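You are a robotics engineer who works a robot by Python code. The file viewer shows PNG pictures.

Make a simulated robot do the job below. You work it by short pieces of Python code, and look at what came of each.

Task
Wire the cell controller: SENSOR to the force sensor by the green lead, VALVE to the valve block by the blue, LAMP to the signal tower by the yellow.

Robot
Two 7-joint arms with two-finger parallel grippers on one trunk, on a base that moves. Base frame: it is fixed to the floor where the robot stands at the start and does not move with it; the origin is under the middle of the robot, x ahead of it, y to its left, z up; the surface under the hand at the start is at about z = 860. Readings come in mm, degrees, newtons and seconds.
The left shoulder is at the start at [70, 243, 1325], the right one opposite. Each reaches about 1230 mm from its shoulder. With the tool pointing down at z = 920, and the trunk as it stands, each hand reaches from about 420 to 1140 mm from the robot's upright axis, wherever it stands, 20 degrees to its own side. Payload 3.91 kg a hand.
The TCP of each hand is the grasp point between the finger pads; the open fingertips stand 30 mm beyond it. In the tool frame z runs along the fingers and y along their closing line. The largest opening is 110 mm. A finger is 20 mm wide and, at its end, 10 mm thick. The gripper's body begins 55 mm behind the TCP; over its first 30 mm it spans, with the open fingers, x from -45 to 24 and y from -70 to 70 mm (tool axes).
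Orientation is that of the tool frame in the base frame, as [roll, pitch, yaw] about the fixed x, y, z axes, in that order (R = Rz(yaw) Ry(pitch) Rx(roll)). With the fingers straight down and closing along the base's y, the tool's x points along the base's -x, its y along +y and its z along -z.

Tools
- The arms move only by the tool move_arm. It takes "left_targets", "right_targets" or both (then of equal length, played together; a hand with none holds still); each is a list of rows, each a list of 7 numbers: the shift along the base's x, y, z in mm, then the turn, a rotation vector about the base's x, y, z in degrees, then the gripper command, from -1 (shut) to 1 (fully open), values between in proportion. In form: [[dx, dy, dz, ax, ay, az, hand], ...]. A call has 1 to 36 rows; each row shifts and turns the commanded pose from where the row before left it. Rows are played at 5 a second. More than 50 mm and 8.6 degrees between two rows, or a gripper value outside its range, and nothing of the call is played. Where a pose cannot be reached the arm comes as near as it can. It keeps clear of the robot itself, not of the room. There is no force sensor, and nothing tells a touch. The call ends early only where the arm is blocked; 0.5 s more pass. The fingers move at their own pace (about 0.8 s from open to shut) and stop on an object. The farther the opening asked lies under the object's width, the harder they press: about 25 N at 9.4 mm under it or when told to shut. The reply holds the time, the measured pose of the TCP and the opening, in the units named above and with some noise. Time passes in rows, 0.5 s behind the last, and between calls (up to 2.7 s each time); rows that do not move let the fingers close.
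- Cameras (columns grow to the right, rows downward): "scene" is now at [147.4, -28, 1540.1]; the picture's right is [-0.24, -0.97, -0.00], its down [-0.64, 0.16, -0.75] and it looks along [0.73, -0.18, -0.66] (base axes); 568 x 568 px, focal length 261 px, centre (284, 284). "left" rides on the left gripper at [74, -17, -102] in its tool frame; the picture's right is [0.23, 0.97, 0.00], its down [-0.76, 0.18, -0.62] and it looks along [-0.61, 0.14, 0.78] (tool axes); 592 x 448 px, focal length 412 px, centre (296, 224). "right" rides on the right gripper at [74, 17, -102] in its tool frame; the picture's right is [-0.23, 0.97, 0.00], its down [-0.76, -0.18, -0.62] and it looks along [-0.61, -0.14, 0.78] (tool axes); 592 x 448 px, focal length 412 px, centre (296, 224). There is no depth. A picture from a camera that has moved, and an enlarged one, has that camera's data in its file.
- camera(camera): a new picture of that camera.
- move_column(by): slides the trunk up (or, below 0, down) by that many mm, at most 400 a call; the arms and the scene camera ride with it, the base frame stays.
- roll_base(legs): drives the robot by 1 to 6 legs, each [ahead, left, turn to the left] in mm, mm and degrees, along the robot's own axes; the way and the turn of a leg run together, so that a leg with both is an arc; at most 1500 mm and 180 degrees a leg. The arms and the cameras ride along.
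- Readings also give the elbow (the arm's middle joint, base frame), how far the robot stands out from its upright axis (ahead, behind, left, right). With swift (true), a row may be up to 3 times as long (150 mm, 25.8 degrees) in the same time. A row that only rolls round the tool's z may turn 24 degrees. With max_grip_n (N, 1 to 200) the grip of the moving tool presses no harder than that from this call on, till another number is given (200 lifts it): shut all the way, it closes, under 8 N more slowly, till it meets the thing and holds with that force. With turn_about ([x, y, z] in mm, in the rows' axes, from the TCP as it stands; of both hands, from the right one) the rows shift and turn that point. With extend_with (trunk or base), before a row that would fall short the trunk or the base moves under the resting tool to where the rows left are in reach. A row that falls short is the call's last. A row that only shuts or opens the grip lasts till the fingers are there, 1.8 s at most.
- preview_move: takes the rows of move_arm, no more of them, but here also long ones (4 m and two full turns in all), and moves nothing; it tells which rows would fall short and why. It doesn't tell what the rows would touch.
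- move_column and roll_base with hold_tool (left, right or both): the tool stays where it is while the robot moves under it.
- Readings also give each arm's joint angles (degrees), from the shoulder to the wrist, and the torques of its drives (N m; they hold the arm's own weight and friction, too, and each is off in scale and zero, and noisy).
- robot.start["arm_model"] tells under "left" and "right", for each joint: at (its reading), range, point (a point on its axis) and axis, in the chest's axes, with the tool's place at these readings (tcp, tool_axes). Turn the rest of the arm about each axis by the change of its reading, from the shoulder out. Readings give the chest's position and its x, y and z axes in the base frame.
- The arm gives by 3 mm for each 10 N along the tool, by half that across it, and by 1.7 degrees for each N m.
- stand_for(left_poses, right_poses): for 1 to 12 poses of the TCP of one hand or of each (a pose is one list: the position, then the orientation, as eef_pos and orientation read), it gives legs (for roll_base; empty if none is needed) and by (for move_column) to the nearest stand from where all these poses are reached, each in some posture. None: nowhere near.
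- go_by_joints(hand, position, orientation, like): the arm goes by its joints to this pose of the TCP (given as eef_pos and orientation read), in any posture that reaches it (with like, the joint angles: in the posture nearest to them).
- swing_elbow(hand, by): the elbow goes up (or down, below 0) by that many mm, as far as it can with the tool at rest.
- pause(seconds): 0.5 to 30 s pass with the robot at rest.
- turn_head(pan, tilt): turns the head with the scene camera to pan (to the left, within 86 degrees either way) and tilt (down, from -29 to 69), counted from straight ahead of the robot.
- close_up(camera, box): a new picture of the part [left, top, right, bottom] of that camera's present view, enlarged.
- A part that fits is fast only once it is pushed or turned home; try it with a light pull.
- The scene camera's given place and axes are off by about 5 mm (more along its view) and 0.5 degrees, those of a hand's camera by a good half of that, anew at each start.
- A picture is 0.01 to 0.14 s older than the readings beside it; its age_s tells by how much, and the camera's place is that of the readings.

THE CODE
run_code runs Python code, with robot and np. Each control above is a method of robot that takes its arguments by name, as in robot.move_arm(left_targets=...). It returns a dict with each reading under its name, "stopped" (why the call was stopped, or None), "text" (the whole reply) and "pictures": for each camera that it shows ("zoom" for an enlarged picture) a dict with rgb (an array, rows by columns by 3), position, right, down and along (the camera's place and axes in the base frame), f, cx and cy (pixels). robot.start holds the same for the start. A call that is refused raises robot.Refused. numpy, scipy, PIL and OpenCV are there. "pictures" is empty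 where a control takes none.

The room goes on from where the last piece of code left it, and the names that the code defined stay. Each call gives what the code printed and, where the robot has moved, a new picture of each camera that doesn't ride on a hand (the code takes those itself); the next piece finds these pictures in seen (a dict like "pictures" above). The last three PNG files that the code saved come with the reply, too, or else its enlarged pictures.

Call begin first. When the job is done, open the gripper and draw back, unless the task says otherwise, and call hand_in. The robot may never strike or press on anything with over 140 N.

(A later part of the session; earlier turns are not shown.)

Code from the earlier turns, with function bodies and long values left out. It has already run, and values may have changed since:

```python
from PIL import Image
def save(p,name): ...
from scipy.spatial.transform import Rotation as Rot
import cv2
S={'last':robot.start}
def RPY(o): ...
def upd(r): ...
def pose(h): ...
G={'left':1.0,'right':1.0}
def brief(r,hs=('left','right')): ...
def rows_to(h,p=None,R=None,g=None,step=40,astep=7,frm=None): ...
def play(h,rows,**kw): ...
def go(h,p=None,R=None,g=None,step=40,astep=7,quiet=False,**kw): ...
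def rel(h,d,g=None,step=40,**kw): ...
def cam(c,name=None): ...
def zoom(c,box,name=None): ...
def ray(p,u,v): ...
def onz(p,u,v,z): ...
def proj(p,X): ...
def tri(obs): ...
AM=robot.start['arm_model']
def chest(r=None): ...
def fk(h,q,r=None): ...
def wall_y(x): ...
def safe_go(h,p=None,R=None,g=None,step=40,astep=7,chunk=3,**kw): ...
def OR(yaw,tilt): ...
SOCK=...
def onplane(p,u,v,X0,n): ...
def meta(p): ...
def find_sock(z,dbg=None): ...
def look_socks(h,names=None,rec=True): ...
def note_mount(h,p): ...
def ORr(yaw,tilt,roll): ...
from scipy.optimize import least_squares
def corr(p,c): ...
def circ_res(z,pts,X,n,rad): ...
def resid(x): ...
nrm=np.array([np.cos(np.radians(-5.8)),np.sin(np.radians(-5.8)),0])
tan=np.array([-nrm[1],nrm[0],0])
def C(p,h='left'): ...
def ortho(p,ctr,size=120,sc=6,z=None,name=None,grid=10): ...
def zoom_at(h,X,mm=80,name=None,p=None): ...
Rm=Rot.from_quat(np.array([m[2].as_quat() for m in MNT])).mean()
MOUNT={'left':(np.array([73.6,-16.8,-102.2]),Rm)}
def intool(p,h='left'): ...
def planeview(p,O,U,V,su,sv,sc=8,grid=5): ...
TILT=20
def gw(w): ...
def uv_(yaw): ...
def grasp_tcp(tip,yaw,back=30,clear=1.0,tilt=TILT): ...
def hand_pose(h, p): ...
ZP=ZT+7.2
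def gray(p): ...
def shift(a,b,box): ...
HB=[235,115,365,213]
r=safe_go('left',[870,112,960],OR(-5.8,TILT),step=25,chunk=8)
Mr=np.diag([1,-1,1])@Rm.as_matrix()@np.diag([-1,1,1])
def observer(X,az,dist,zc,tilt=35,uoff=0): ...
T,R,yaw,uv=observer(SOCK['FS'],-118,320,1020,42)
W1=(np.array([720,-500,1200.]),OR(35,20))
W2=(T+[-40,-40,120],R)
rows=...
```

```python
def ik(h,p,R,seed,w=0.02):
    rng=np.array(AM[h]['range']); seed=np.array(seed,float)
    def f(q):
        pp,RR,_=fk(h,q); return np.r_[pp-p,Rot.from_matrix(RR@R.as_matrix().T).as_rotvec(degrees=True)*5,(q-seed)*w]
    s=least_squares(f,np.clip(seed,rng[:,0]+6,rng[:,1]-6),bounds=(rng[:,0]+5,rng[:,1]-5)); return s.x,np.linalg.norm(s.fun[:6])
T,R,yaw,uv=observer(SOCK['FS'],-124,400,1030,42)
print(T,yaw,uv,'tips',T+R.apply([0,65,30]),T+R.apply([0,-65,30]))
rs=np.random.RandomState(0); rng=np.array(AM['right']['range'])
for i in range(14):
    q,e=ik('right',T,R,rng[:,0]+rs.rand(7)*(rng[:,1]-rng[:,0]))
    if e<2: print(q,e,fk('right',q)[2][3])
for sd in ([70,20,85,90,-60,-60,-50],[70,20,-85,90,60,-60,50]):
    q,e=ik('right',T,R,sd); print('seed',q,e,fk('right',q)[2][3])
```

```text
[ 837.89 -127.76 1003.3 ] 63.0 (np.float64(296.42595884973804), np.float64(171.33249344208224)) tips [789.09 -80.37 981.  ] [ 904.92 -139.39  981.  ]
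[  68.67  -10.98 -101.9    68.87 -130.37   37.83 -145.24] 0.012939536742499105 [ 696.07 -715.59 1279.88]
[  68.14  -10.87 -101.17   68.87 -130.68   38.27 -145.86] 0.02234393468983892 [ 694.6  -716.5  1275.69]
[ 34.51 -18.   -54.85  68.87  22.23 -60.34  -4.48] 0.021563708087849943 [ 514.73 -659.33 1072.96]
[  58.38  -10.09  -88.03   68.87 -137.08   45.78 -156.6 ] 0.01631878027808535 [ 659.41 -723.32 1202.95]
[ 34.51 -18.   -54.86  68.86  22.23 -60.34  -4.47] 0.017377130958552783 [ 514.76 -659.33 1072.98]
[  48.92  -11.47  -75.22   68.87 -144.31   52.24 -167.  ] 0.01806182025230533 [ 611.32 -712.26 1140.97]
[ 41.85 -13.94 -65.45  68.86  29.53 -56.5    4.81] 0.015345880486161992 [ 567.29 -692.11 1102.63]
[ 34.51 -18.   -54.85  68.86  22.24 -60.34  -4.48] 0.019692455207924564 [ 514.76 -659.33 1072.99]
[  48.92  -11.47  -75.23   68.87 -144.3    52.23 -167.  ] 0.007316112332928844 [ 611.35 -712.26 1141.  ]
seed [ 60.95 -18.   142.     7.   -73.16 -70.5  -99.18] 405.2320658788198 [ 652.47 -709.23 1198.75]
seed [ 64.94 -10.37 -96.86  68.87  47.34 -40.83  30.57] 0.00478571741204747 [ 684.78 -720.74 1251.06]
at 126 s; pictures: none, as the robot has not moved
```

```python
W1=(np.array([680,-680,1250.]),OR(40,25))
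q,e=ik('right',*W1,[70,10,-90,100,50,-60,30]); print(q,e,fk('right',q)[2][3])
r=upd(robot.go_by_joints(hand='right',position=list(W1[0]),orientation=list(W1[1].as_euler('xyz',degrees=True)),like=[float(a) for a in q])); brief(r)
W2=(T+[-40,-60,110],R)
rows=rows_to('right',*W2,step=300,astep=60)+rows_to('right',T,R,step=300,astep=60,frm=W2)
print(robot.preview_move(right_targets=rows)['text'])
```

```text
[ 73.35  47.38 -80.38 139.    61.94 -80.33  50.63] 5.315335358922524 [  588.96 -1226.9   1373.48]
left [870.0, 113.4, 958.7] [-179.9, 20.1, 174.5] w 13.5 J [63.6, 75.4, -94.1, 82.3, 85.4, -39.3, 3.4] elb [363.7, 138.4, 1397.5]
right [680.0, -680.0, 1249.4] [180.0, 25.1, -140.2] w 110.1 J [71.3, 47.0, -78.1, 141.1, 60.3, -82.8, 51.8] elb [586.0, -1232.3, 1359.6]
every row is in reach
at 133 s; pictures: scene
```

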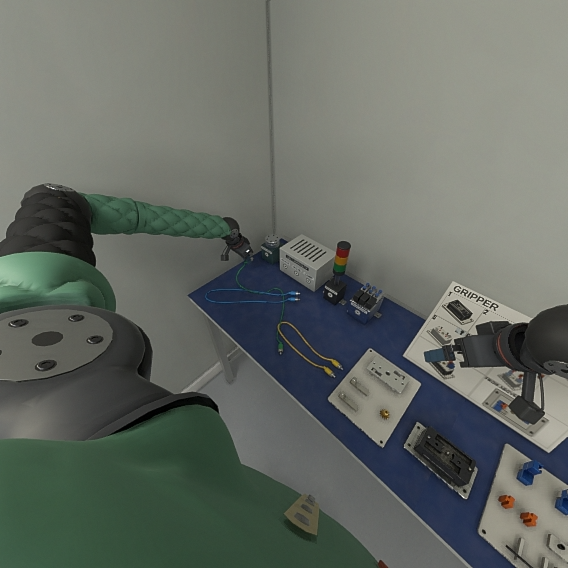

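```python
r=safe_go('right',*W2,chunk=6)
r=safe_go('right',T,R,chunk=6)
TIPF,TIPD=39.3,24.0
def tcp_for(k,gap,yaw=-5.8): return SOCK[k]-(gap+TIPF)*uv_(yaw)+[0,0,TIPD]
r=safe_go('left',tcp_for('FS',30),OR(-5.8,TILT),step=20); upd(robot.pause(seconds=0.6))
cam('right','a.png')
zoom_at('right',SOCK['FS']-20*nrm,60,'b.png')
zoom('left',[215,135,385,263],'c.png');
```

```text
right [795.7, -188.6, 1115.4] [-179.9, 41.8, -116.5] w 110.1 J [65.7, -1.4, -87.8, 90.8, 43.3, -56.2, 34.0] elb [705.0, -809.3, 1254.7]
right [839.9, -126.6, 1002.7] [-179.8, 42.1, -116.9] w 110.1 J [60.9, -9.6, -91.1, 70.8, 42.8, -44.9, 27.6] elb [672.0, -733.0, 1219.4]
left [920.8, 108.6, 930.2] [179.6, 20.0, 173.8] w 13.5 J [62.8, 69.2, -92.8, 74.4, 86.9, -39.7, 0.5] elb [412.5, 114.9, 1372.1]
at 141 s; pictures: scene, a.png, b.png, c.png
```

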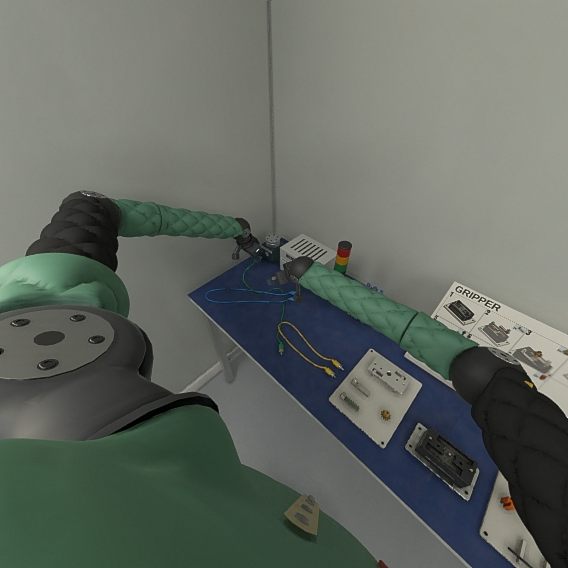

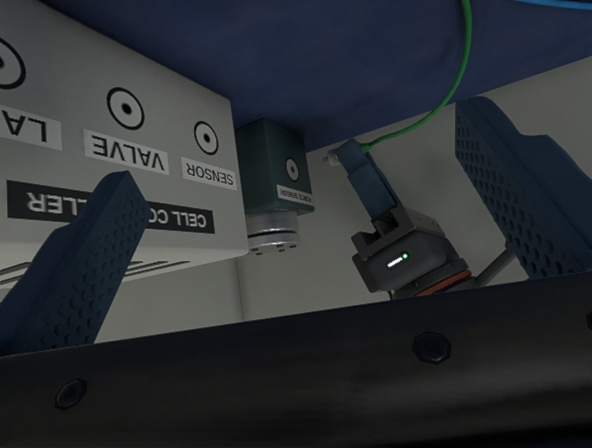

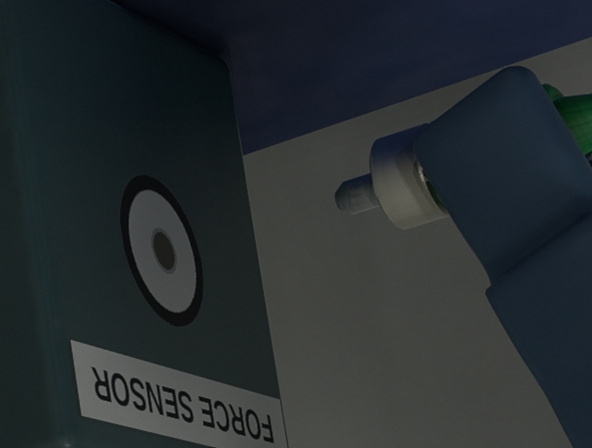

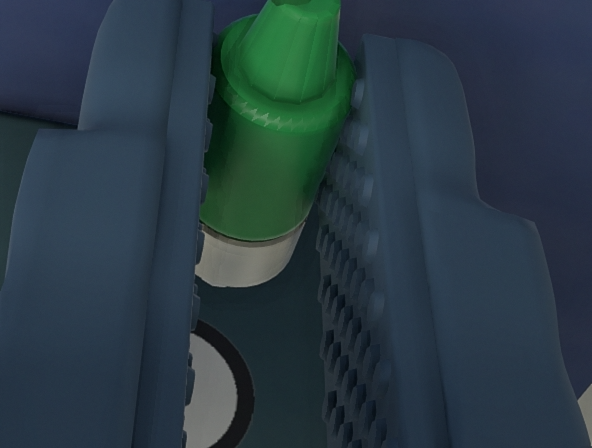

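```python
from scipy.ndimage import map_coordinates
from scipy.optimize import minimize
UP=np.array([0,0,1.])
def projN(p,X):
    D=X-p['position']; z=D@p['along']; return np.stack([p['cx']+p['f']*(D@p['right'])/z,p['cy']+p['f']*(D@p['down'])/z],-1)
def anchor(p,k,rng=7):
    g=cv2.GaussianBlur(np.asarray(p['rgb']).astype(np.float32).min(axis=2),(0,0),1.0); g=np.log(g+8)
    th=np.linspace(0,2*np.pi,120,endpoint=False); E=np.outer(np.cos(th),tan)+np.outer(np.sin(th),UP)
    def sc(d,e):
        X=SOCK[k]+d[0]*tan+d[1]*UP
        s=[map_coordinates(g,(projN(p,X+E*r)-.5)[:,::-1].T,order=1,mode='nearest') for r in (10.4-e,10.4+e)]
        return np.clip(s[0]-s[1],0,1.2).sum()
    gr=np.arange(-rng,rng+.1,.5); b=max(((sc((a,c),0.8),a,c) for a in gr for c in gr))
    s=minimize(lambda d:-sc(d,0.3),b[1:],method='Nelder-Mead',options=dict(xatol=.01,fatol=.01,initial_simplex=np.array(b[1:])+[[0,0],[.3,0],[0,.3]]))
    q=dict(p); q['position']=p['position']-s.x[0]*tan-s.x[1]*UP
    print('anchor',k,s.x,round(-s.fun,1)); return q
def bright(im,gam=0.6):
    im=np.asarray(im).astype(np.float32); im=im/max(1,np.percentile(im,99.5)); return np.clip(255*np.clip(im,0,1)**gam,0,255).astype(np.uint8)
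def draw_circ(im,p,X,ax,r,col,s=1):
    ax=ax/np.linalg.norm(ax); e1=np.cross(UP,ax); e1/=np.linalg.norm(e1); e2=np.cross(ax,e1)
    th=np.linspace(0,2*np.pi,48,endpoint=False)
    for u,v in projN(p,X+r*(np.outer(np.cos(th),e1)+np.outer(np.sin(th),e2)))*s: cv2.circle(im,(int(u),int(v)),1,col,-1)
STN=[(0,1.5),(1.5,2.5),(9.5,2.5),(9.5,7),(17.5,7),(38.5,7.25)]
def overlay(p,k,off=None,pitch=0,yaw=0,s=1.5):
    im=cv2.resize(bright(p['rgb']),None,fx=s,fy=s,interpolation=cv2.INTER_CUBIC)
    draw_circ(im,p,SOCK[k],nrm,10.4,(255,0,0),s)
    if off is not None:
        tip=SOCK[k]+off[0]*nrm+off[1]*tan+off[2]*UP; ax=nrm+np.tan(np.radians(yaw))*tan+np.tan(np.radians(pitch))*UP
        for d,r in STN: draw_circ(im,p,tip-d*ax/np.linalg.norm(ax),ax,r,(255,255,0),s)
    return im[::-1,::-1]
def views(k,gap=10):
    upd(robot.pause(seconds=0.5))
    a=anchor(zoom_at('right',SOCK[k]-15*nrm,50),k); b=anchor(zoom_at('left',SOCK[k]-(gap/2+12)*nrm,50),k)
    S['va'],S['vb']=a,b
    a2=dict(a,rgb=bright(a['rgb'],0.9)); b2=dict(b,rgb=bright(b['rgb'],0.9))
    Image.fromarray(planeview(a2,SOCK[k],nrm,-UP,(-45,10),(-17,17),sc=16)).save('a.png')
    Image.fromarray(planeview(b2,SOCK[k],-tan,-nrm,(-15,15),(-15,45),sc=12)).save('b.png')
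    return a,b
rel('left',20*nrm,step=10)
a,b=views('FS')
Image.fromarray(np.vstack([overlay(a,'FS',[-10,0,0],s=1.2),overlay(b,'FS',[-10,0,0],s=1.2)])).save('c.png')
```

```text
left [940.9, 109.3, 929.7] [179.7, 20.0, 173.8] w 13.5 J [62.8, 67.2, -92.0, 71.6, 87.8, -40.5, -0.9] elb [427.6, 106.5, 1363.3]
anchor FS [-10.93   0.4 ] 96.9
anchor FS [ 0.4  -0.82] 47.4
at 142 s; pictures: scene, a.png, b.png, c.png
```

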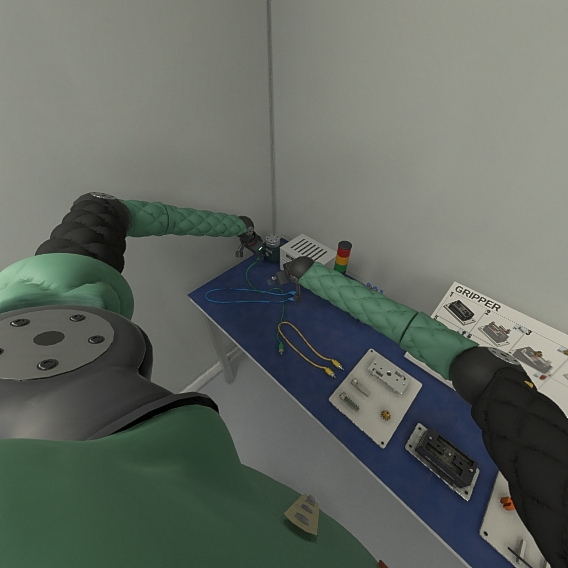

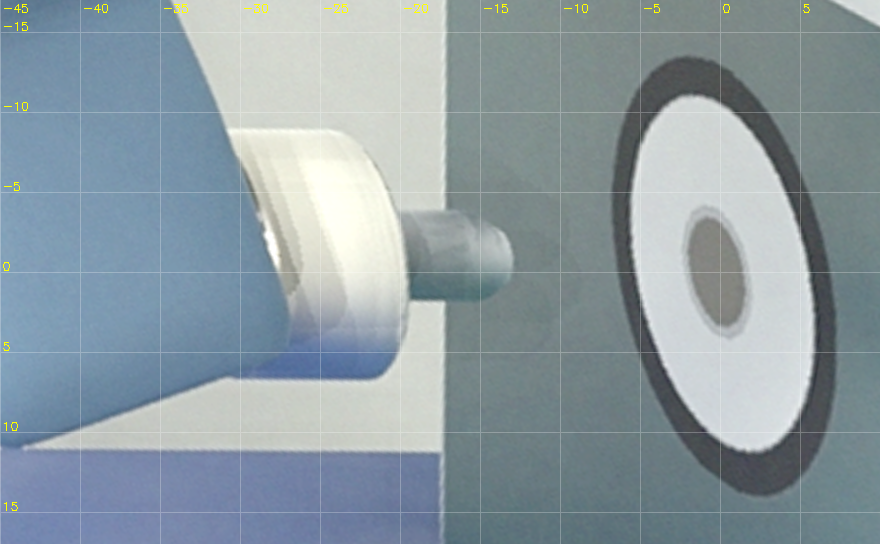

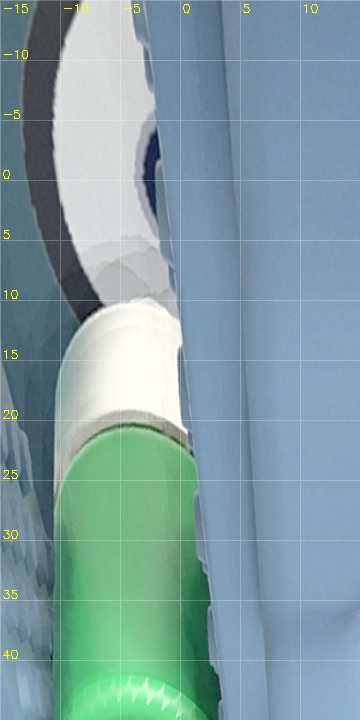

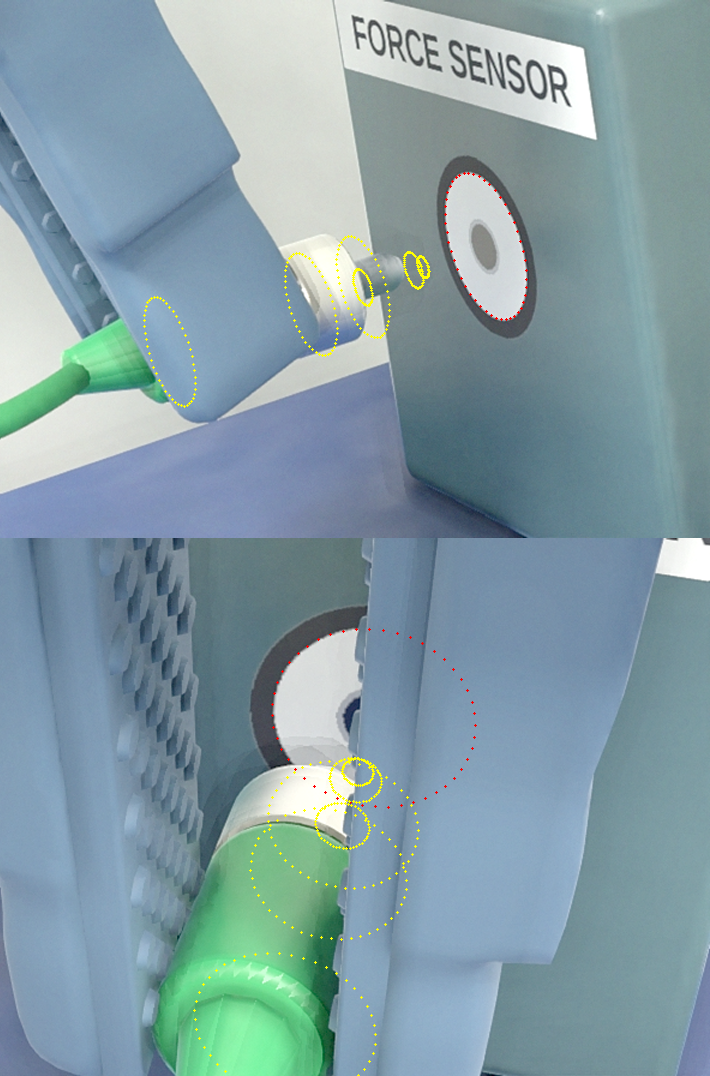

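```python
def mv(a=0,l=0,z=0,step=5): return rel('left',a*nrm+l*tan+z*UP,step=step)
def anchor(p,k,rng=7):
    g=cv2.GaussianBlur(np.asarray(p['rgb']).astype(np.float32).min(axis=2),(0,0),1.0); g=np.log(g+8)
    th=np.linspace(0,2*np.pi,120,endpoint=False); E=np.outer(np.cos(th),tan)+np.outer(np.sin(th),UP)
    los=SOCK[k]-p['position']; los/=np.linalg.norm(los); e1=np.cross(UP,los); e1/=np.linalg.norm(e1); e2=np.cross(los,e1)
    def sc(d,e):
        X=SOCK[k]+d[0]*e1+d[1]*e2
        s=[map_coordinates(g,(projN(p,X+E*r)-.5)[:,::-1].T,order=1,mode='nearest') for r in (10.4-e,10.4+e)]
        return np.clip(s[0]-s[1],0,1.2).sum()
    gr=np.arange(-rng,rng+.1,.4); b=max(((sc((a,c),0.8),a,c) for a in gr for c in gr))
    s=minimize(lambda d:-sc(d,0.3),b[1:],method='Nelder-Mead',options=dict(xatol=.01,fatol=.01,initial_simplex=np.array(b[1:])+[[0,0],[.3,0],[0,.3]]))
    q=dict(p); q['position']=p['position']-s.x[0]*e1-s.x[1]*e2
    print('anchor',k,s.x,round(-s.fun,1)); return q
def views(k,gap=10):
    upd(robot.pause(seconds=0.5))
    a=anchor(zoom_at('right',SOCK[k]-15*nrm,50),k,9); b=anchor(zoom_at('left',SOCK[k]-(gap/2+12)*nrm,50),k,4)
    S['va'],S['vb']=a,b
    a2=dict(a,rgb=bright(a['rgb'],1.2)); b2=dict(b,rgb=bright(b['rgb'],1.4))
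    A=planeview(a2,SOCK[k],nrm,-UP,(-32,10),(-15,15),sc=16); B=planeview(b2,SOCK[k],-tan,-nrm,(-15,10),(-10,30),sc=16)
    Image.fromarray(A).save('a.png'); Image.fromarray(B).save('b.png')
    Image.fromarray(np.vstack([overlay(a,k,[-gap,0,0],s=1.2),overlay(b,k,[-gap,0,0],s=1.2)])).save('c.png')
    return a,b
mv(8,-3.2,0)
a,b=views('FS',4)
```

```text
left [950.5, 104.5, 930.0] [179.7, 20.0, 173.8] w 13.5 J [63.0, 66.3, -91.8, 70.7, 87.7, -40.9, -0.8] elb [433.1, 105.1, 1361.9]
anchor FS [-5.39 -2.12] 60.3
anchor FS [0.69 0.14] 54.3
at 144 s; pictures: scene, a.png, b.png, c.png
```

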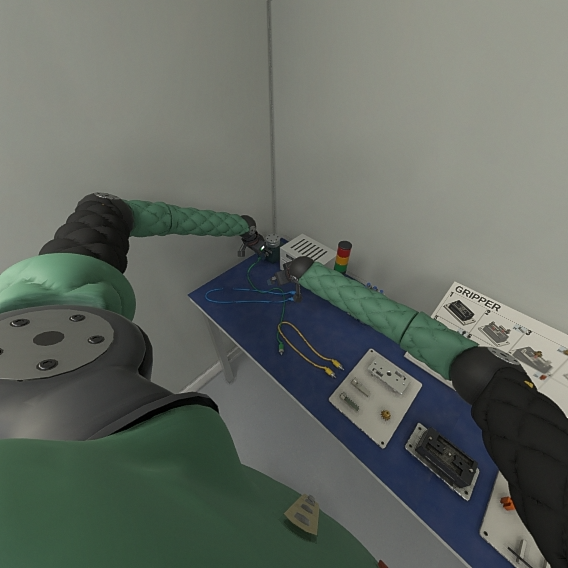

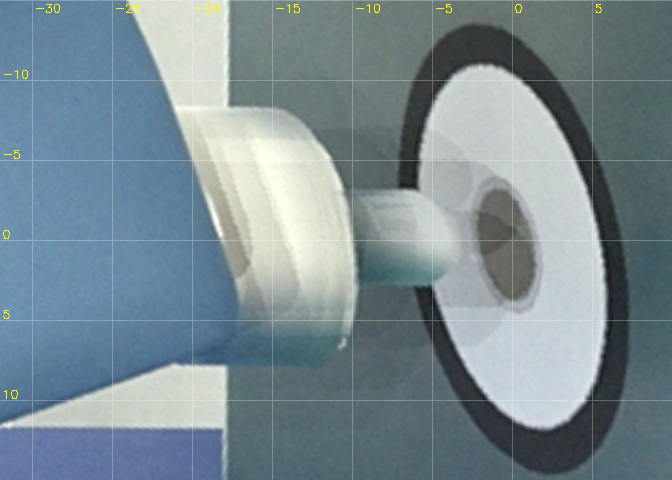

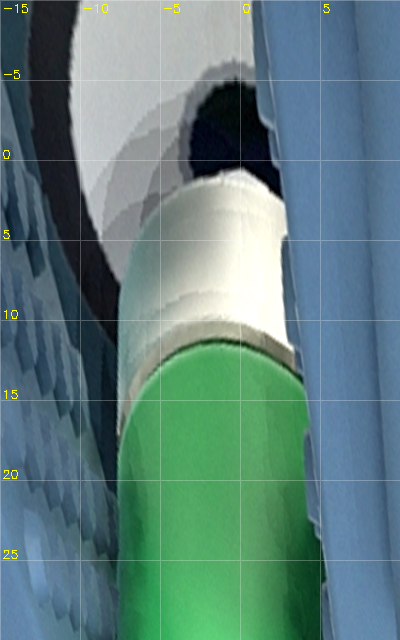

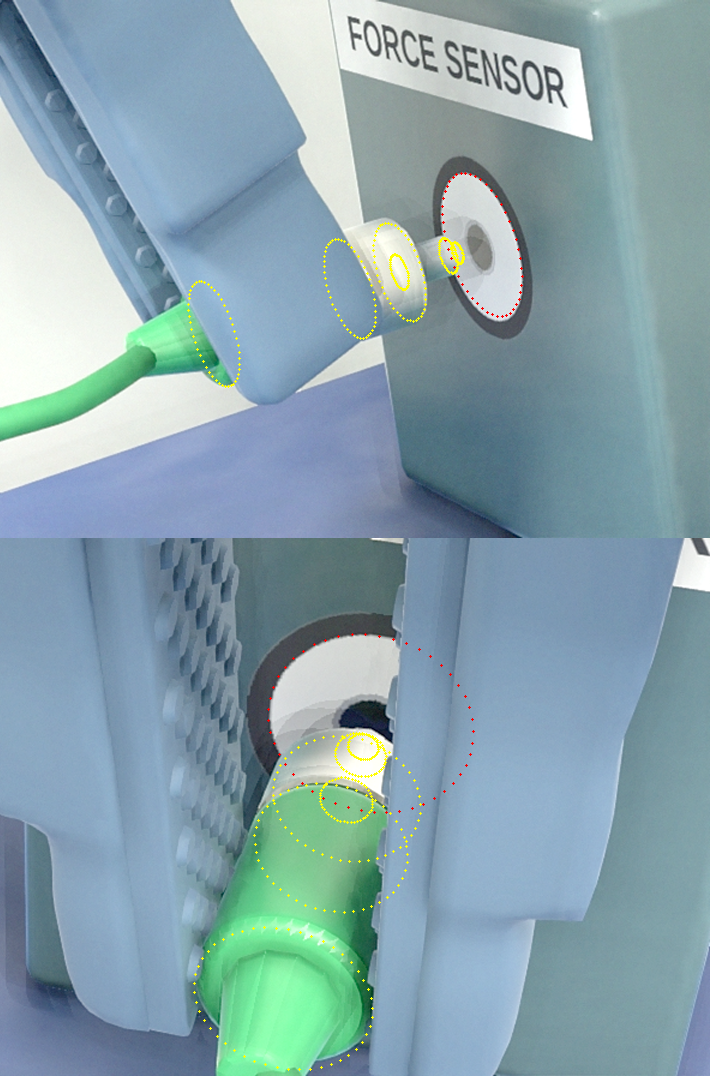

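```python
def side(k,name,mm=50,h='right'):
    upd(robot.pause(seconds=0.5))
    z=zoom_at(h,SOCK[k]-15*nrm,mm); Image.fromarray(cv2.resize(bright(z['rgb'],0.8),None,fx=1.3,fy=1.3,interpolation=cv2.INTER_CUBIC)[::-1,::-1]).save(name)
    print(S['last']['left_eef_pos'],S['last']['left_orientation'],S['last']['left_joint torques'],S['last']['left_width'])
    return z
mv(4,0,-0.4,step=2); side('FS','a.png')
mv(5,0,0,step=1.5); side('FS','b.png')
cam('right','c.png');
```

```text
left [951.6, 104.6, 929.9] [179.7, 20.0, 173.7] w 13.5 J [62.9, 65.9, -91.7, 70.3, 87.9, -41.0, -1.1] elb [436.2, 102.9, 1358.3]
[951.6, 104.8, 930.2] [179.7, 20.0, 173.8] [39.14, 13.95, 15.91, -2.43, 0.21, 0.35, 0.08] 13.5
left [955.1, 105.3, 928.8] [179.6, 19.8, 173.9] w 13.5 J [63.0, 65.5, -91.5, 69.7, 88.0, -41.3, -1.3] elb [440.7, 100.9, 1360.6]
[955.2, 105.3, 928.8] [179.6, 19.8, 173.8] [41.23, 12.49, 17.71, -0.96, 0.19, 1.06, 0.38] 13.5
at 147 s; pictures: scene, a.png, b.png, c.png
```

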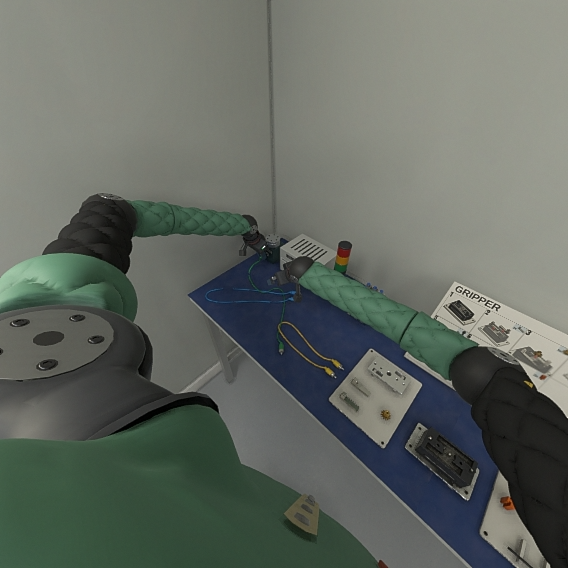

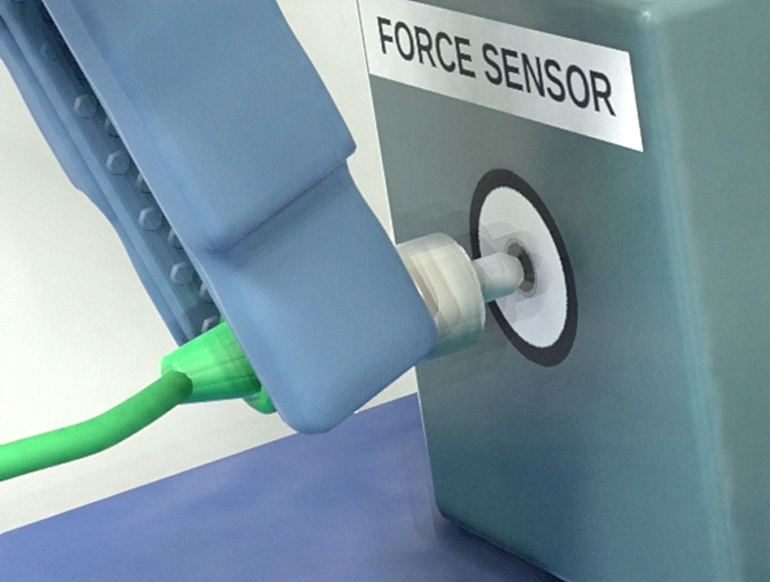

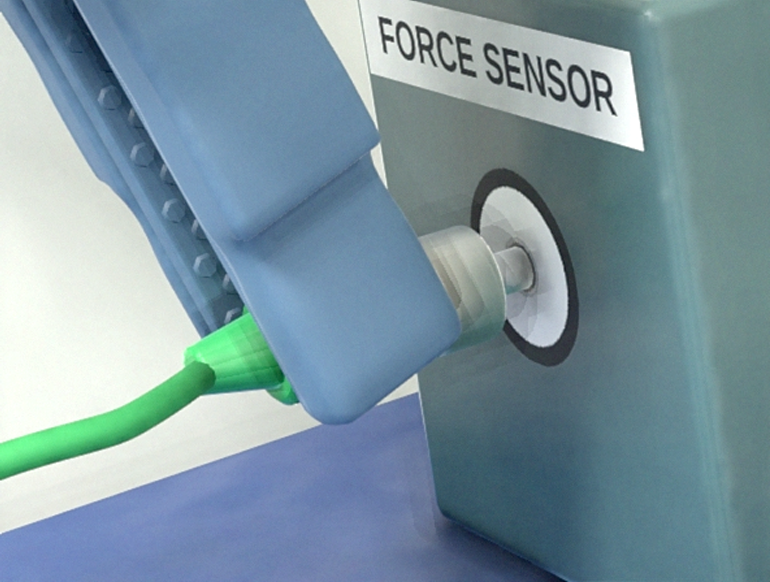

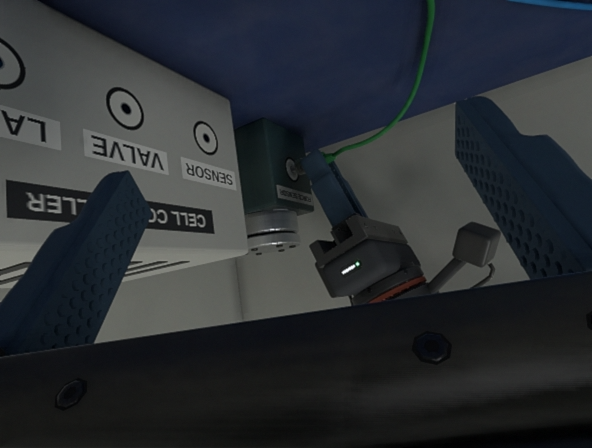

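```python
def sidepv(k):
    z=zoom_at('right',SOCK[k]-15*nrm,50); return z
def fixbox(k,mm=50):
    p=C(cam('right'),'right'); X=SOCK[k]-15*nrm; u,v=proj(p,X); d=(X-p['position'])@p['along']
    w=int(max(100,p['f']*mm/d*592/448)); hh=int(round(w*448/592)); l=int(u-w/2); t=int(v-hh/2); return [l,t,l+w,t+hh]
def strip(k,box,ref):
    z=zoom('right',box); q=dict(ref,rgb=bright(z['rgb'],0.9))
    return planeview(q,SOCK[k],nrm,-UP,(-48,10),(-14,14),sc=10)
def push(k,n,d=2.0,name='a.png'):
    box=fixbox(k); ref=anchor(C(zoom('right',box),'right'),k,9); ims=[]
    for i in range(n):
        r=play('left',[list(d/2*nrm)+[0,0,0,G['left']]]*2); 
        ims.append(strip(k,box,ref)); print(i,r['left_eef_pos'],r['left_orientation'],r['left_joint torques'],r['left_width'])
        if r['stopped'] or abs(r['left_joint torques'][5])>6: break
    if len(ims)%2: ims.append(ims[-1]*0)
    Image.fromarray(np.vstack([np.hstack(ims[i:i+2]) for i in range(0,len(ims),2)])).save(name)
push('FS',4)
```

```text
anchor FS [-5.45 -2.15] 58.5
0 [956.9, 104.9, 930.0] [179.6, 19.7, 173.6] [42.77, 12.46, 18.33, -2.61, -0.31, 1.52, 0.38] 13.5
1 [957.9, 103.7, 929.2] [179.7, 19.5, 173.5] [44.27, 11.24, 18.27, -3.38, -0.25, 2.08, 0.3] 13.5
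2 [961.2, 103.9, 928.8] [179.7, 19.5, 173.6] [39.95, 10.77, 20.2, -2.72, -0.65, 1.67, 0.36] 13.5
3 [962.1, 103.9, 929.9] [179.6, 19.5, 173.7] [44.93, 10.27, 17.64, -3.02, -0.08, 1.99, 0.29] 13.5
at 150 s; pictures: scene, a.png
```

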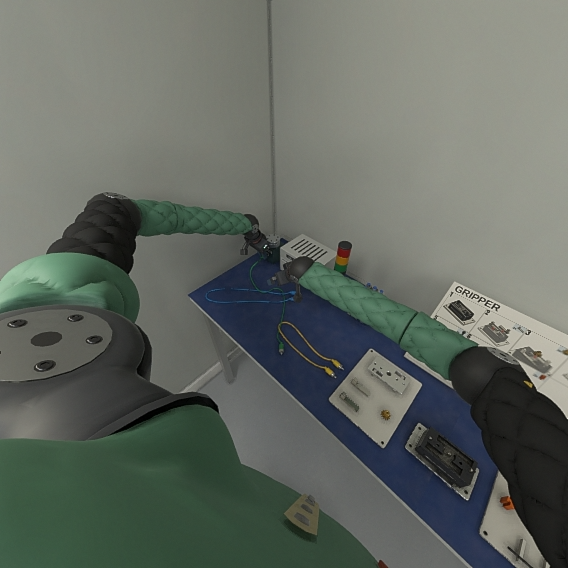

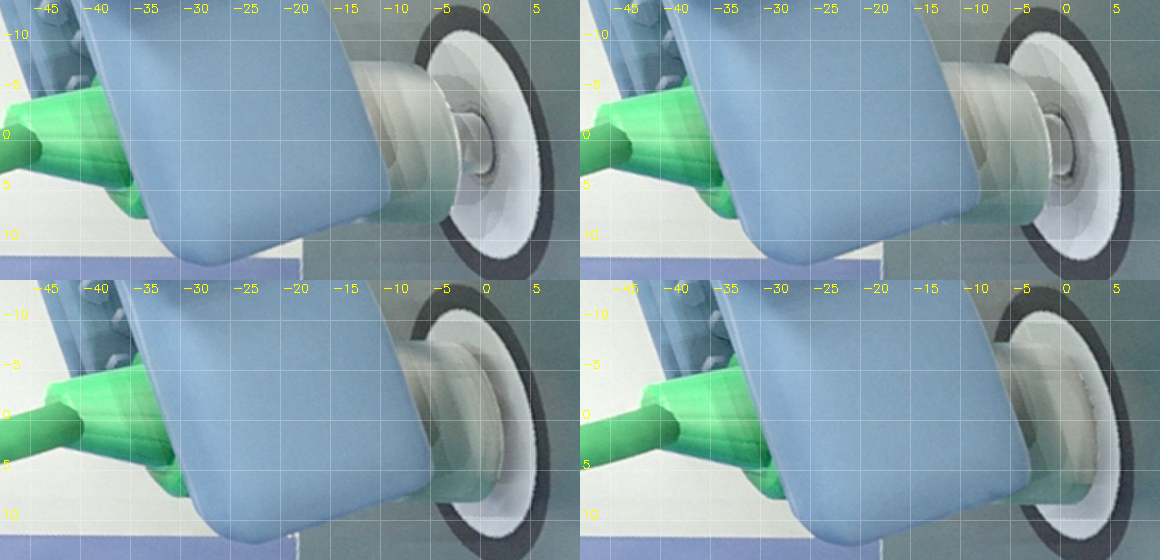

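```python
push('FS',2,d=1.5)
side('FS','b.png');
```

```text
anchor FS [-5.4  -2.18] 56.3
0 [962.2, 103.8, 930.0] [179.6, 19.5, 173.7] [45.79, 8.72, 18.71, -3.76, 0.06, 2.06, 0.27] 13.5
1 [962.2, 103.8, 930.0] [179.7, 19.4, 173.7] [47.07, 6.95, 20.4, -1.92, -0.2, 2.77, 0.22] 13.5
[962.3, 103.8, 930.0] [179.7, 19.4, 173.7] [46.81, 7.65, 19.1, -2.09, 0.02, 2.97, 0.35] 13.5
at 152 s; pictures: scene, a.png, b.png
```

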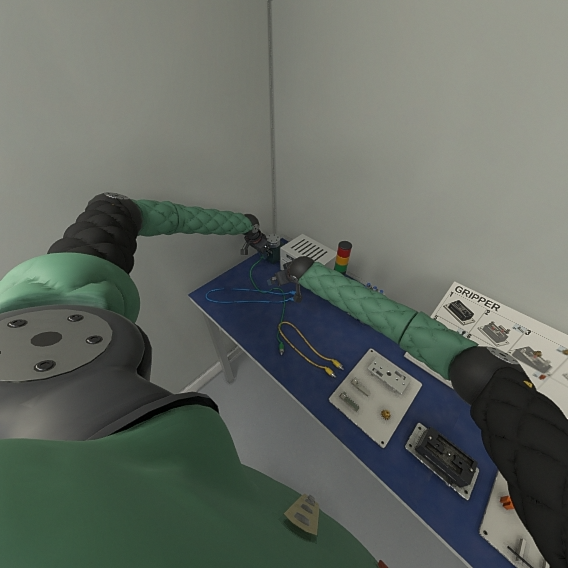

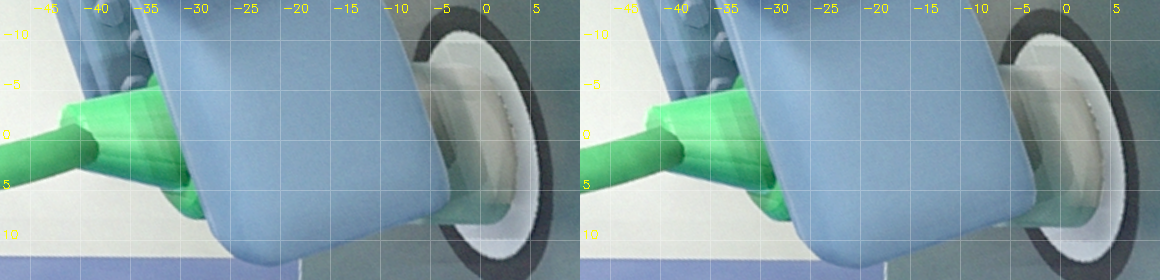

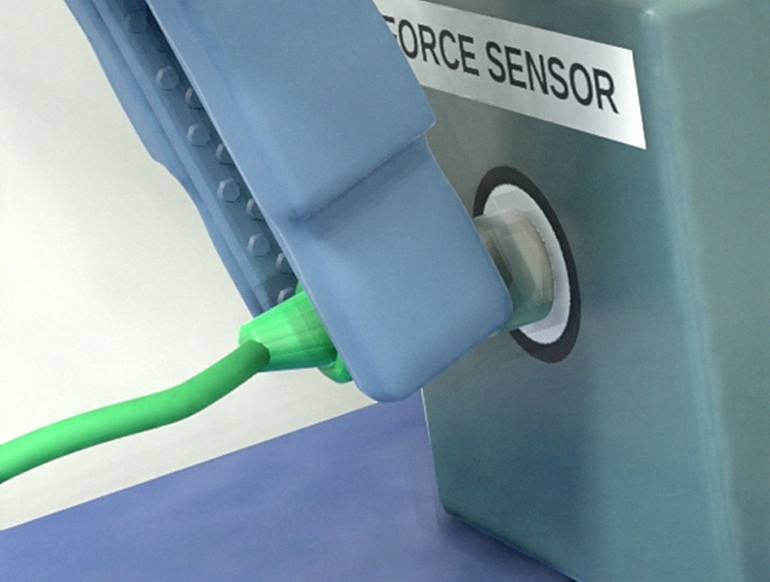

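```python
push('FS',6,d=-1.5)
```

```text
anchor FS [-5.5  -1.63] 55.7
0 [962.2, 103.8, 930.0] [179.7, 19.4, 173.7] [44.7, 9.22, 18.56, -2.34, -0.14, 2.46, 0.13] 13.5
1 [962.2, 103.8, 930.0] [179.7, 19.5, 173.7] [44.51, 7.33, 17.58, -1.86, -0.13, 2.41, 0.16] 13.5
2 [962.1, 103.8, 929.9] [179.6, 19.7, 173.8] [43.7, 10.42, 17.16, -1.0, -0.06, 1.94, 0.37] 13.5
3 [962.1, 103.8, 929.8] [179.6, 19.8, 173.7] [43.27, 13.44, 17.2, -2.57, 0.07, 0.91, 0.22] 13.5
4 [962.0, 103.8, 929.7] [179.7, 20.0, 173.6] [38.03, 13.64, 15.68, -1.24, 0.4, -0.09, 0.16] 13.5
5 [961.9, 103.7, 929.6] [179.6, 20.1, 173.6] [38.71, 15.16, 13.85, -1.98, 0.27, -0.47, 0.19] 13.5
at 155 s; pictures: scene, a.png
```

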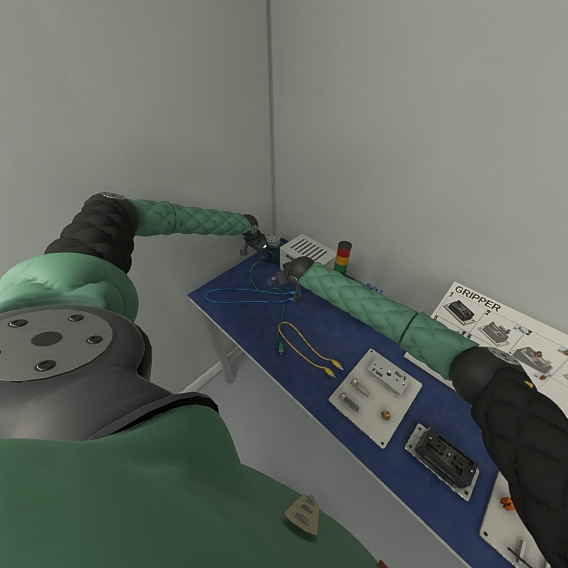

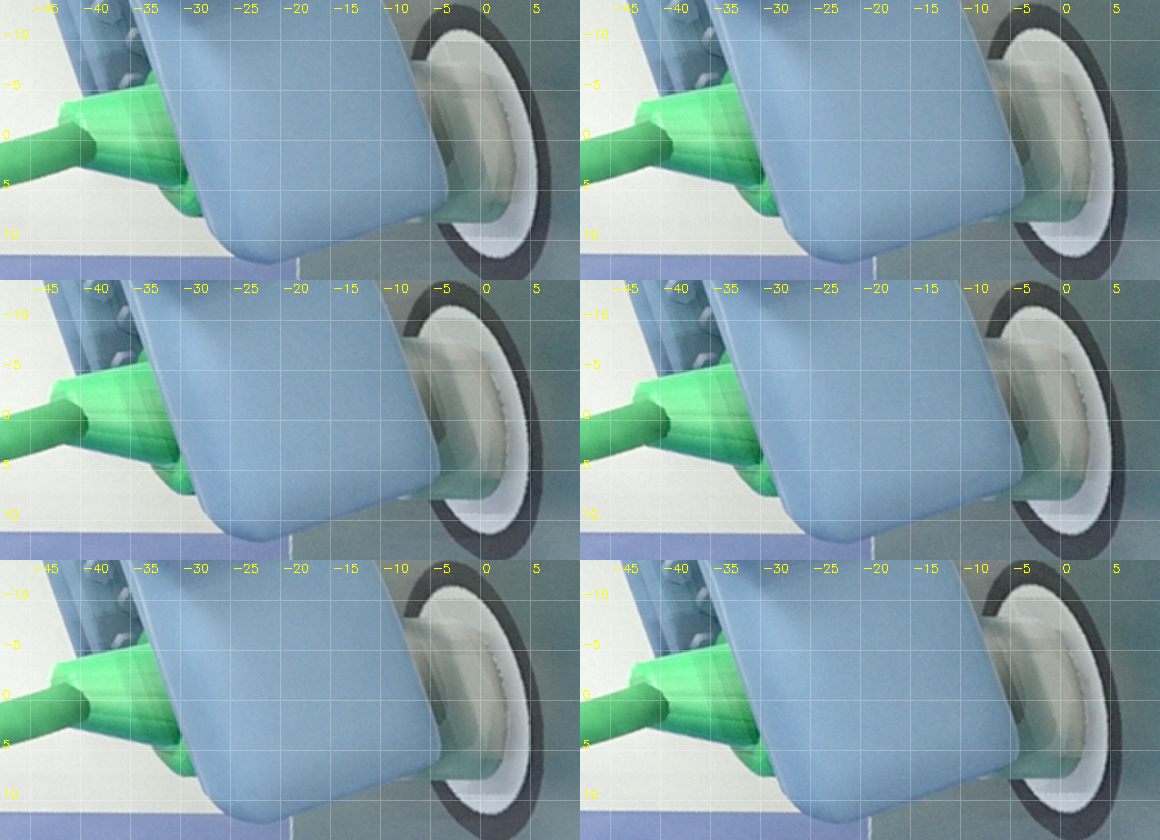

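```python
def release(k,back=3):
    mv(5,0,0,step=2); mv(-back,0,0,step=2)
    play('left',[[0,0,0,0,0,0,gw(20)],[0,0,0,0,0,0,gw(34)],[0,0,0,0,0,0,gw(38)]])
    tz=pose('left')[1].apply([0,0,1]); rel('left',-tz*70,step=15)
    side(k,'a.png'); cam('left','b.png')
release('FS')
```

```text
left [962.1, 103.8, 929.9] [179.7, 19.7, 173.7] w 13.5 J [63.8, 64.7, -92.4, 68.4, 89.1, -41.4, -2.2] elb [447.4, 95.2, 1359.6]
left [962.0, 103.8, 929.8] [179.8, 19.9, 173.7] w 13.5 J [63.7, 64.8, -92.4, 68.6, 88.9, -41.2, -2.0] elb [446.3, 96.1, 1357.8]
left [939.0, 106.5, 995.9] [179.9, 19.9, 173.7] w 37.5 J [68.3, 70.9, -92.9, 77.3, 86.8, -45.2, 1.5] elb [410.1, 122.1, 1395.0]
[939.0, 106.8, 995.7] [-180.0, 19.9, 173.9] [35.82, 10.85, 17.35, -2.36, 0.06, 0.36, 0.37] 37.5
at 160 s; pictures: scene, a.png, b.png
```

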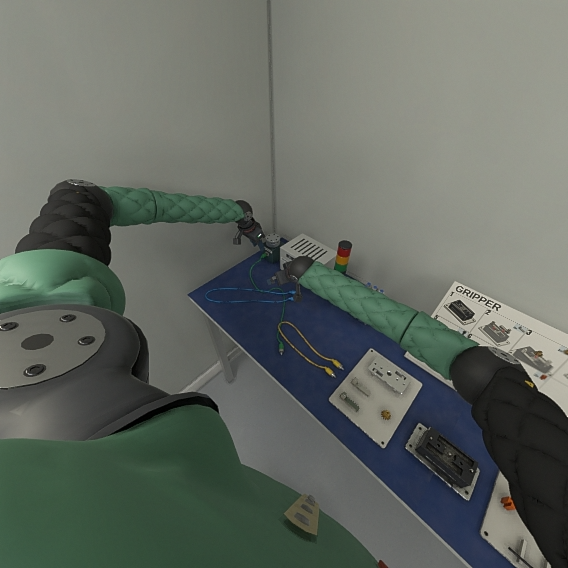

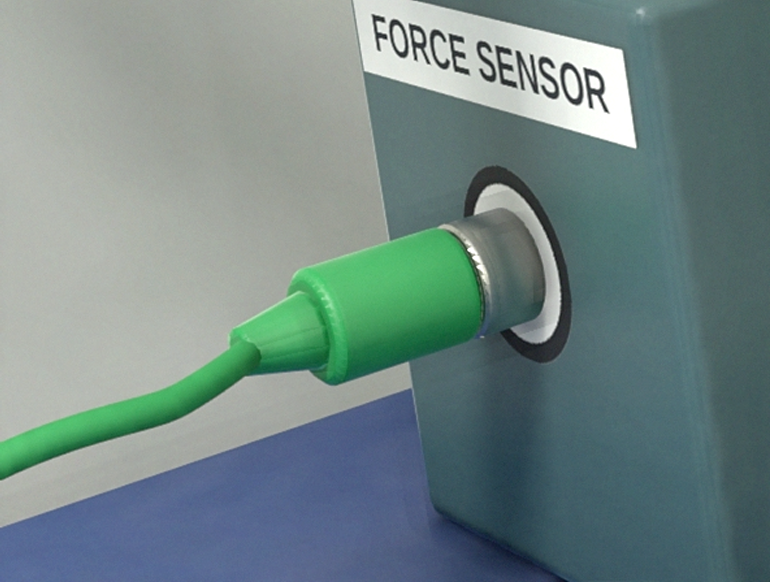

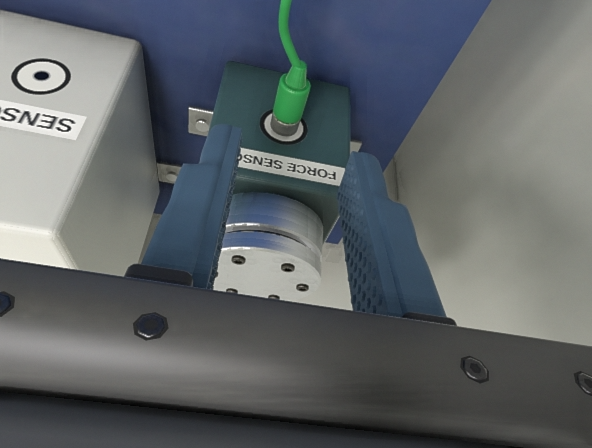

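```python
PARK=(np.array([760,-580,1160.]),OR(55,35))
r=safe_go('right',[790,-200,1100],None,chunk=6)
r=safe_go('right',*PARK,chunk=6)
r=safe_go('left',[850,80,1040],None,chunk=6)
r=safe_go('left',[700,-150,1030],OR(-70,10),chunk=6)
T=grasp_tcp([634.5,-266],-141.5)
r=safe_go('left',T+[0,0,85],OR(-141.5,TILT),chunk=6)
r=safe_go('left',T+[0,0,40],OR(-141.5,TILT)); upd(robot.pause(seconds=0.6))
p=cam('left','a.png'); print(hand_pose('left',p)[0],T)
z=zoom_at('left',[655,-248,ZP],100,'b.png')
ortho(z,[655,-248],size=100,sc=7,name='c.png');
```

```text
right [789.7, -200.2, 1098.8] [-179.9, 42.2, -117.0] w 110.1 J [64.1, -0.2, -88.2, 92.0, 40.9, -56.0, 34.9] elb [697.3, -821.6, 1242.9]
right [759.2, -580.7, 1160.5] [-179.9, 34.7, -124.9] w 110.1 J [67.7, 38.7, -85.2, 126.9, 50.4, -63.6, 36.1] elb [624.0, -1170.5, 1308.7]
left [848.9, 79.0, 1041.3] [179.6, 20.0, 174.0] w 37.5 J [67.7, 81.2, -91.6, 93.7, 80.5, -46.5, 9.9] elb [319.6, 154.3, 1428.7]
left [698.9, -149.6, 1030.4] [-180.0, 10.0, 109.8] w 37.5 J [67.4, 81.8, -96.0, 119.6, 77.4, -58.4, -31.1] elb [318.0, 153.1, 1422.9]
left [667.3, -241.7, 978.1] [-179.9, 19.9, 38.7] w 37.5 J [65.6, 71.0, -99.2, 116.5, 88.2, -66.8, -98.7] elb [400.0, 122.6, 1384.3]
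left [663.8, -241.7, 932.6] [-179.9, 20.2, 38.8] w 37.5 J [64.2, 68.9, -102.0, 113.4, 86.9, -63.2, -99.7] elb [414.8, 114.9, 1369.1]
[ 664.22 -241.6   933.37] [ 665.22 -241.57  893.41]
at 175 s; pictures: scene, a.png, b.png, c.png
```

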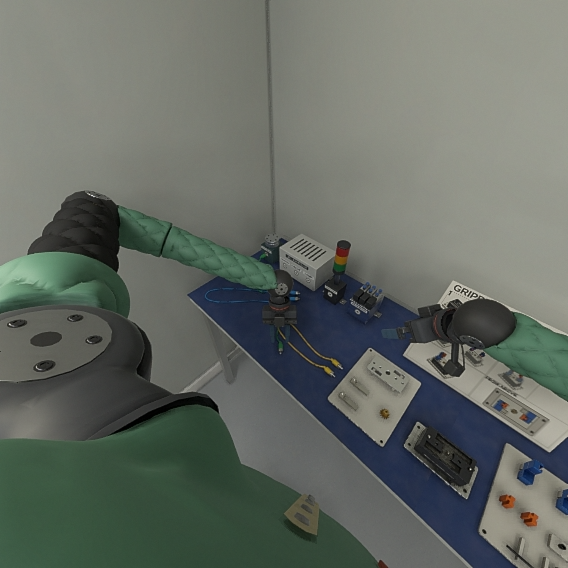

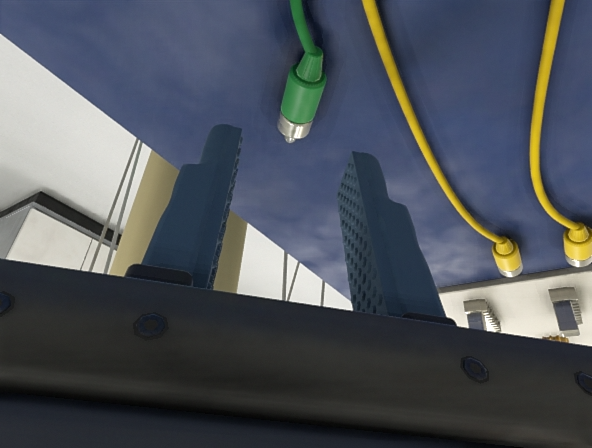

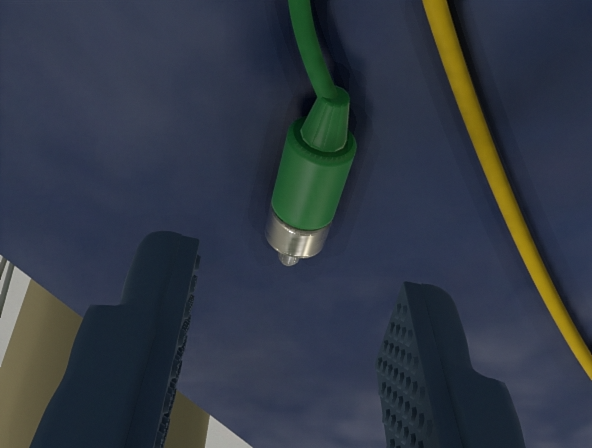

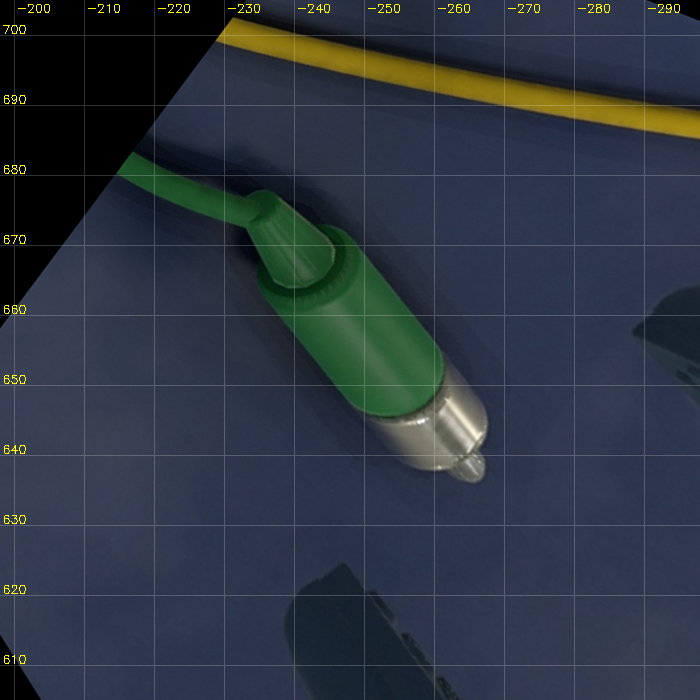

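```python
rel('left',[1.7,-1.4,-40.5],step=10); upd(robot.pause(seconds=0.6))
p=cam('left'); print(hand_pose('left',p)[0])
zoom('left',[215,115,385,243],'a.png');
```

```text
left [666.3, -243.1, 892.2] [-179.9, 20.1, 38.8] w 37.5 J [61.3, 66.6, -102.3, 109.9, 85.7, -60.6, -100.6] elb [423.4, 105.4, 1348.3]
[ 665.87 -242.52  893.2 ]
at 177 s; pictures: scene, a.png
```

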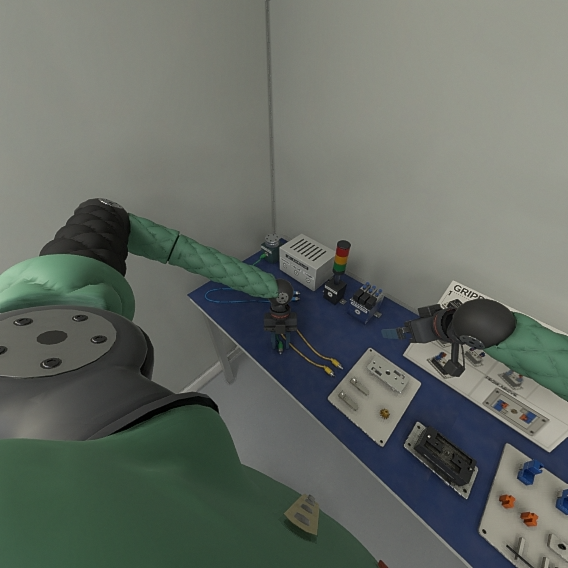

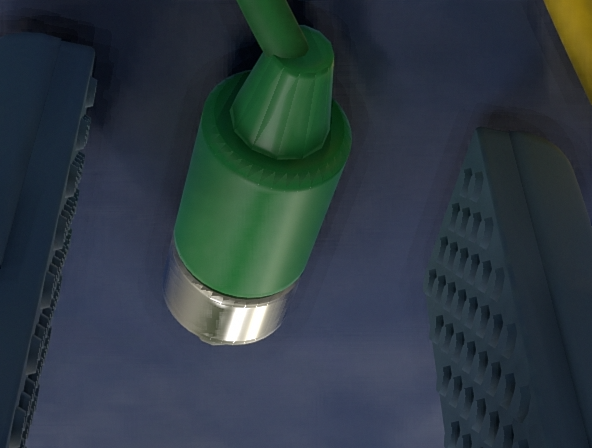

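```python
def grab():
    r=play('left',[[0,0,0,0,0,0,gw(22)],[0,0,0,0,0,0,gw(18)],[0,0,0,0,0,0,gw(13)],[0,0,0,0,0,0,-1],[0,0,0,0,0,0,-1]]); brief(r,('left',))
    rel('left',[0,0,25],step=10); upd(robot.pause(seconds=0.5))
    return zoom('left',[215,115,385,243],'a.png')
rel('left',[0,0,-0.7])
grab()
r=safe_go('left',[645,-130,935],OR(-130,TILT),step=20,chunk=8)
zoom('scene',[190,220,400,400],'b.png')
r=safe_go('left',[700,-40,1000],OR(-70,TILT),step=20,chunk=8)
zoom('scene',[190,220,400,400],'c.png');
```

```text
left [666.3, -244.2, 892.1] [-179.9, 20.1, 38.8] w 37.5 J [61.3, 66.6, -102.3, 110.0, 85.6, -60.5, -100.5] elb [423.4, 105.4, 1348.3]
left [665.9, -243.8, 891.9] [-179.9, 19.9, 38.6] w 13.6 J [61.2, 66.6, -102.2, 110.0, 85.4, -60.5, -100.7] elb [423.4, 105.4, 1348.3]
left [665.1, -242.7, 917.9] [180.0, 19.9, 38.6] w 3.8 J [62.3, 67.9, -101.2, 112.1, 86.1, -62.4, -100.1] elb [421.5, 111.5, 1359.0]
left [645.8, -130.9, 934.8] [-179.9, 20.5, 49.9] w 0.2 J [61.9, 78.3, -100.2, 110.1, 92.5, -59.9, -103.9] elb [336.2, 148.4, 1401.2]
left [699.2, -39.4, 999.2] [-179.8, 19.8, 110.1] w 0.2 J [61.4, 87.2, -93.8, 108.3, 96.1, -47.2, -56.6] elb [265.4, 162.6, 1439.1]
at 185 s; pictures: scene, a.png, b.png, c.png
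```

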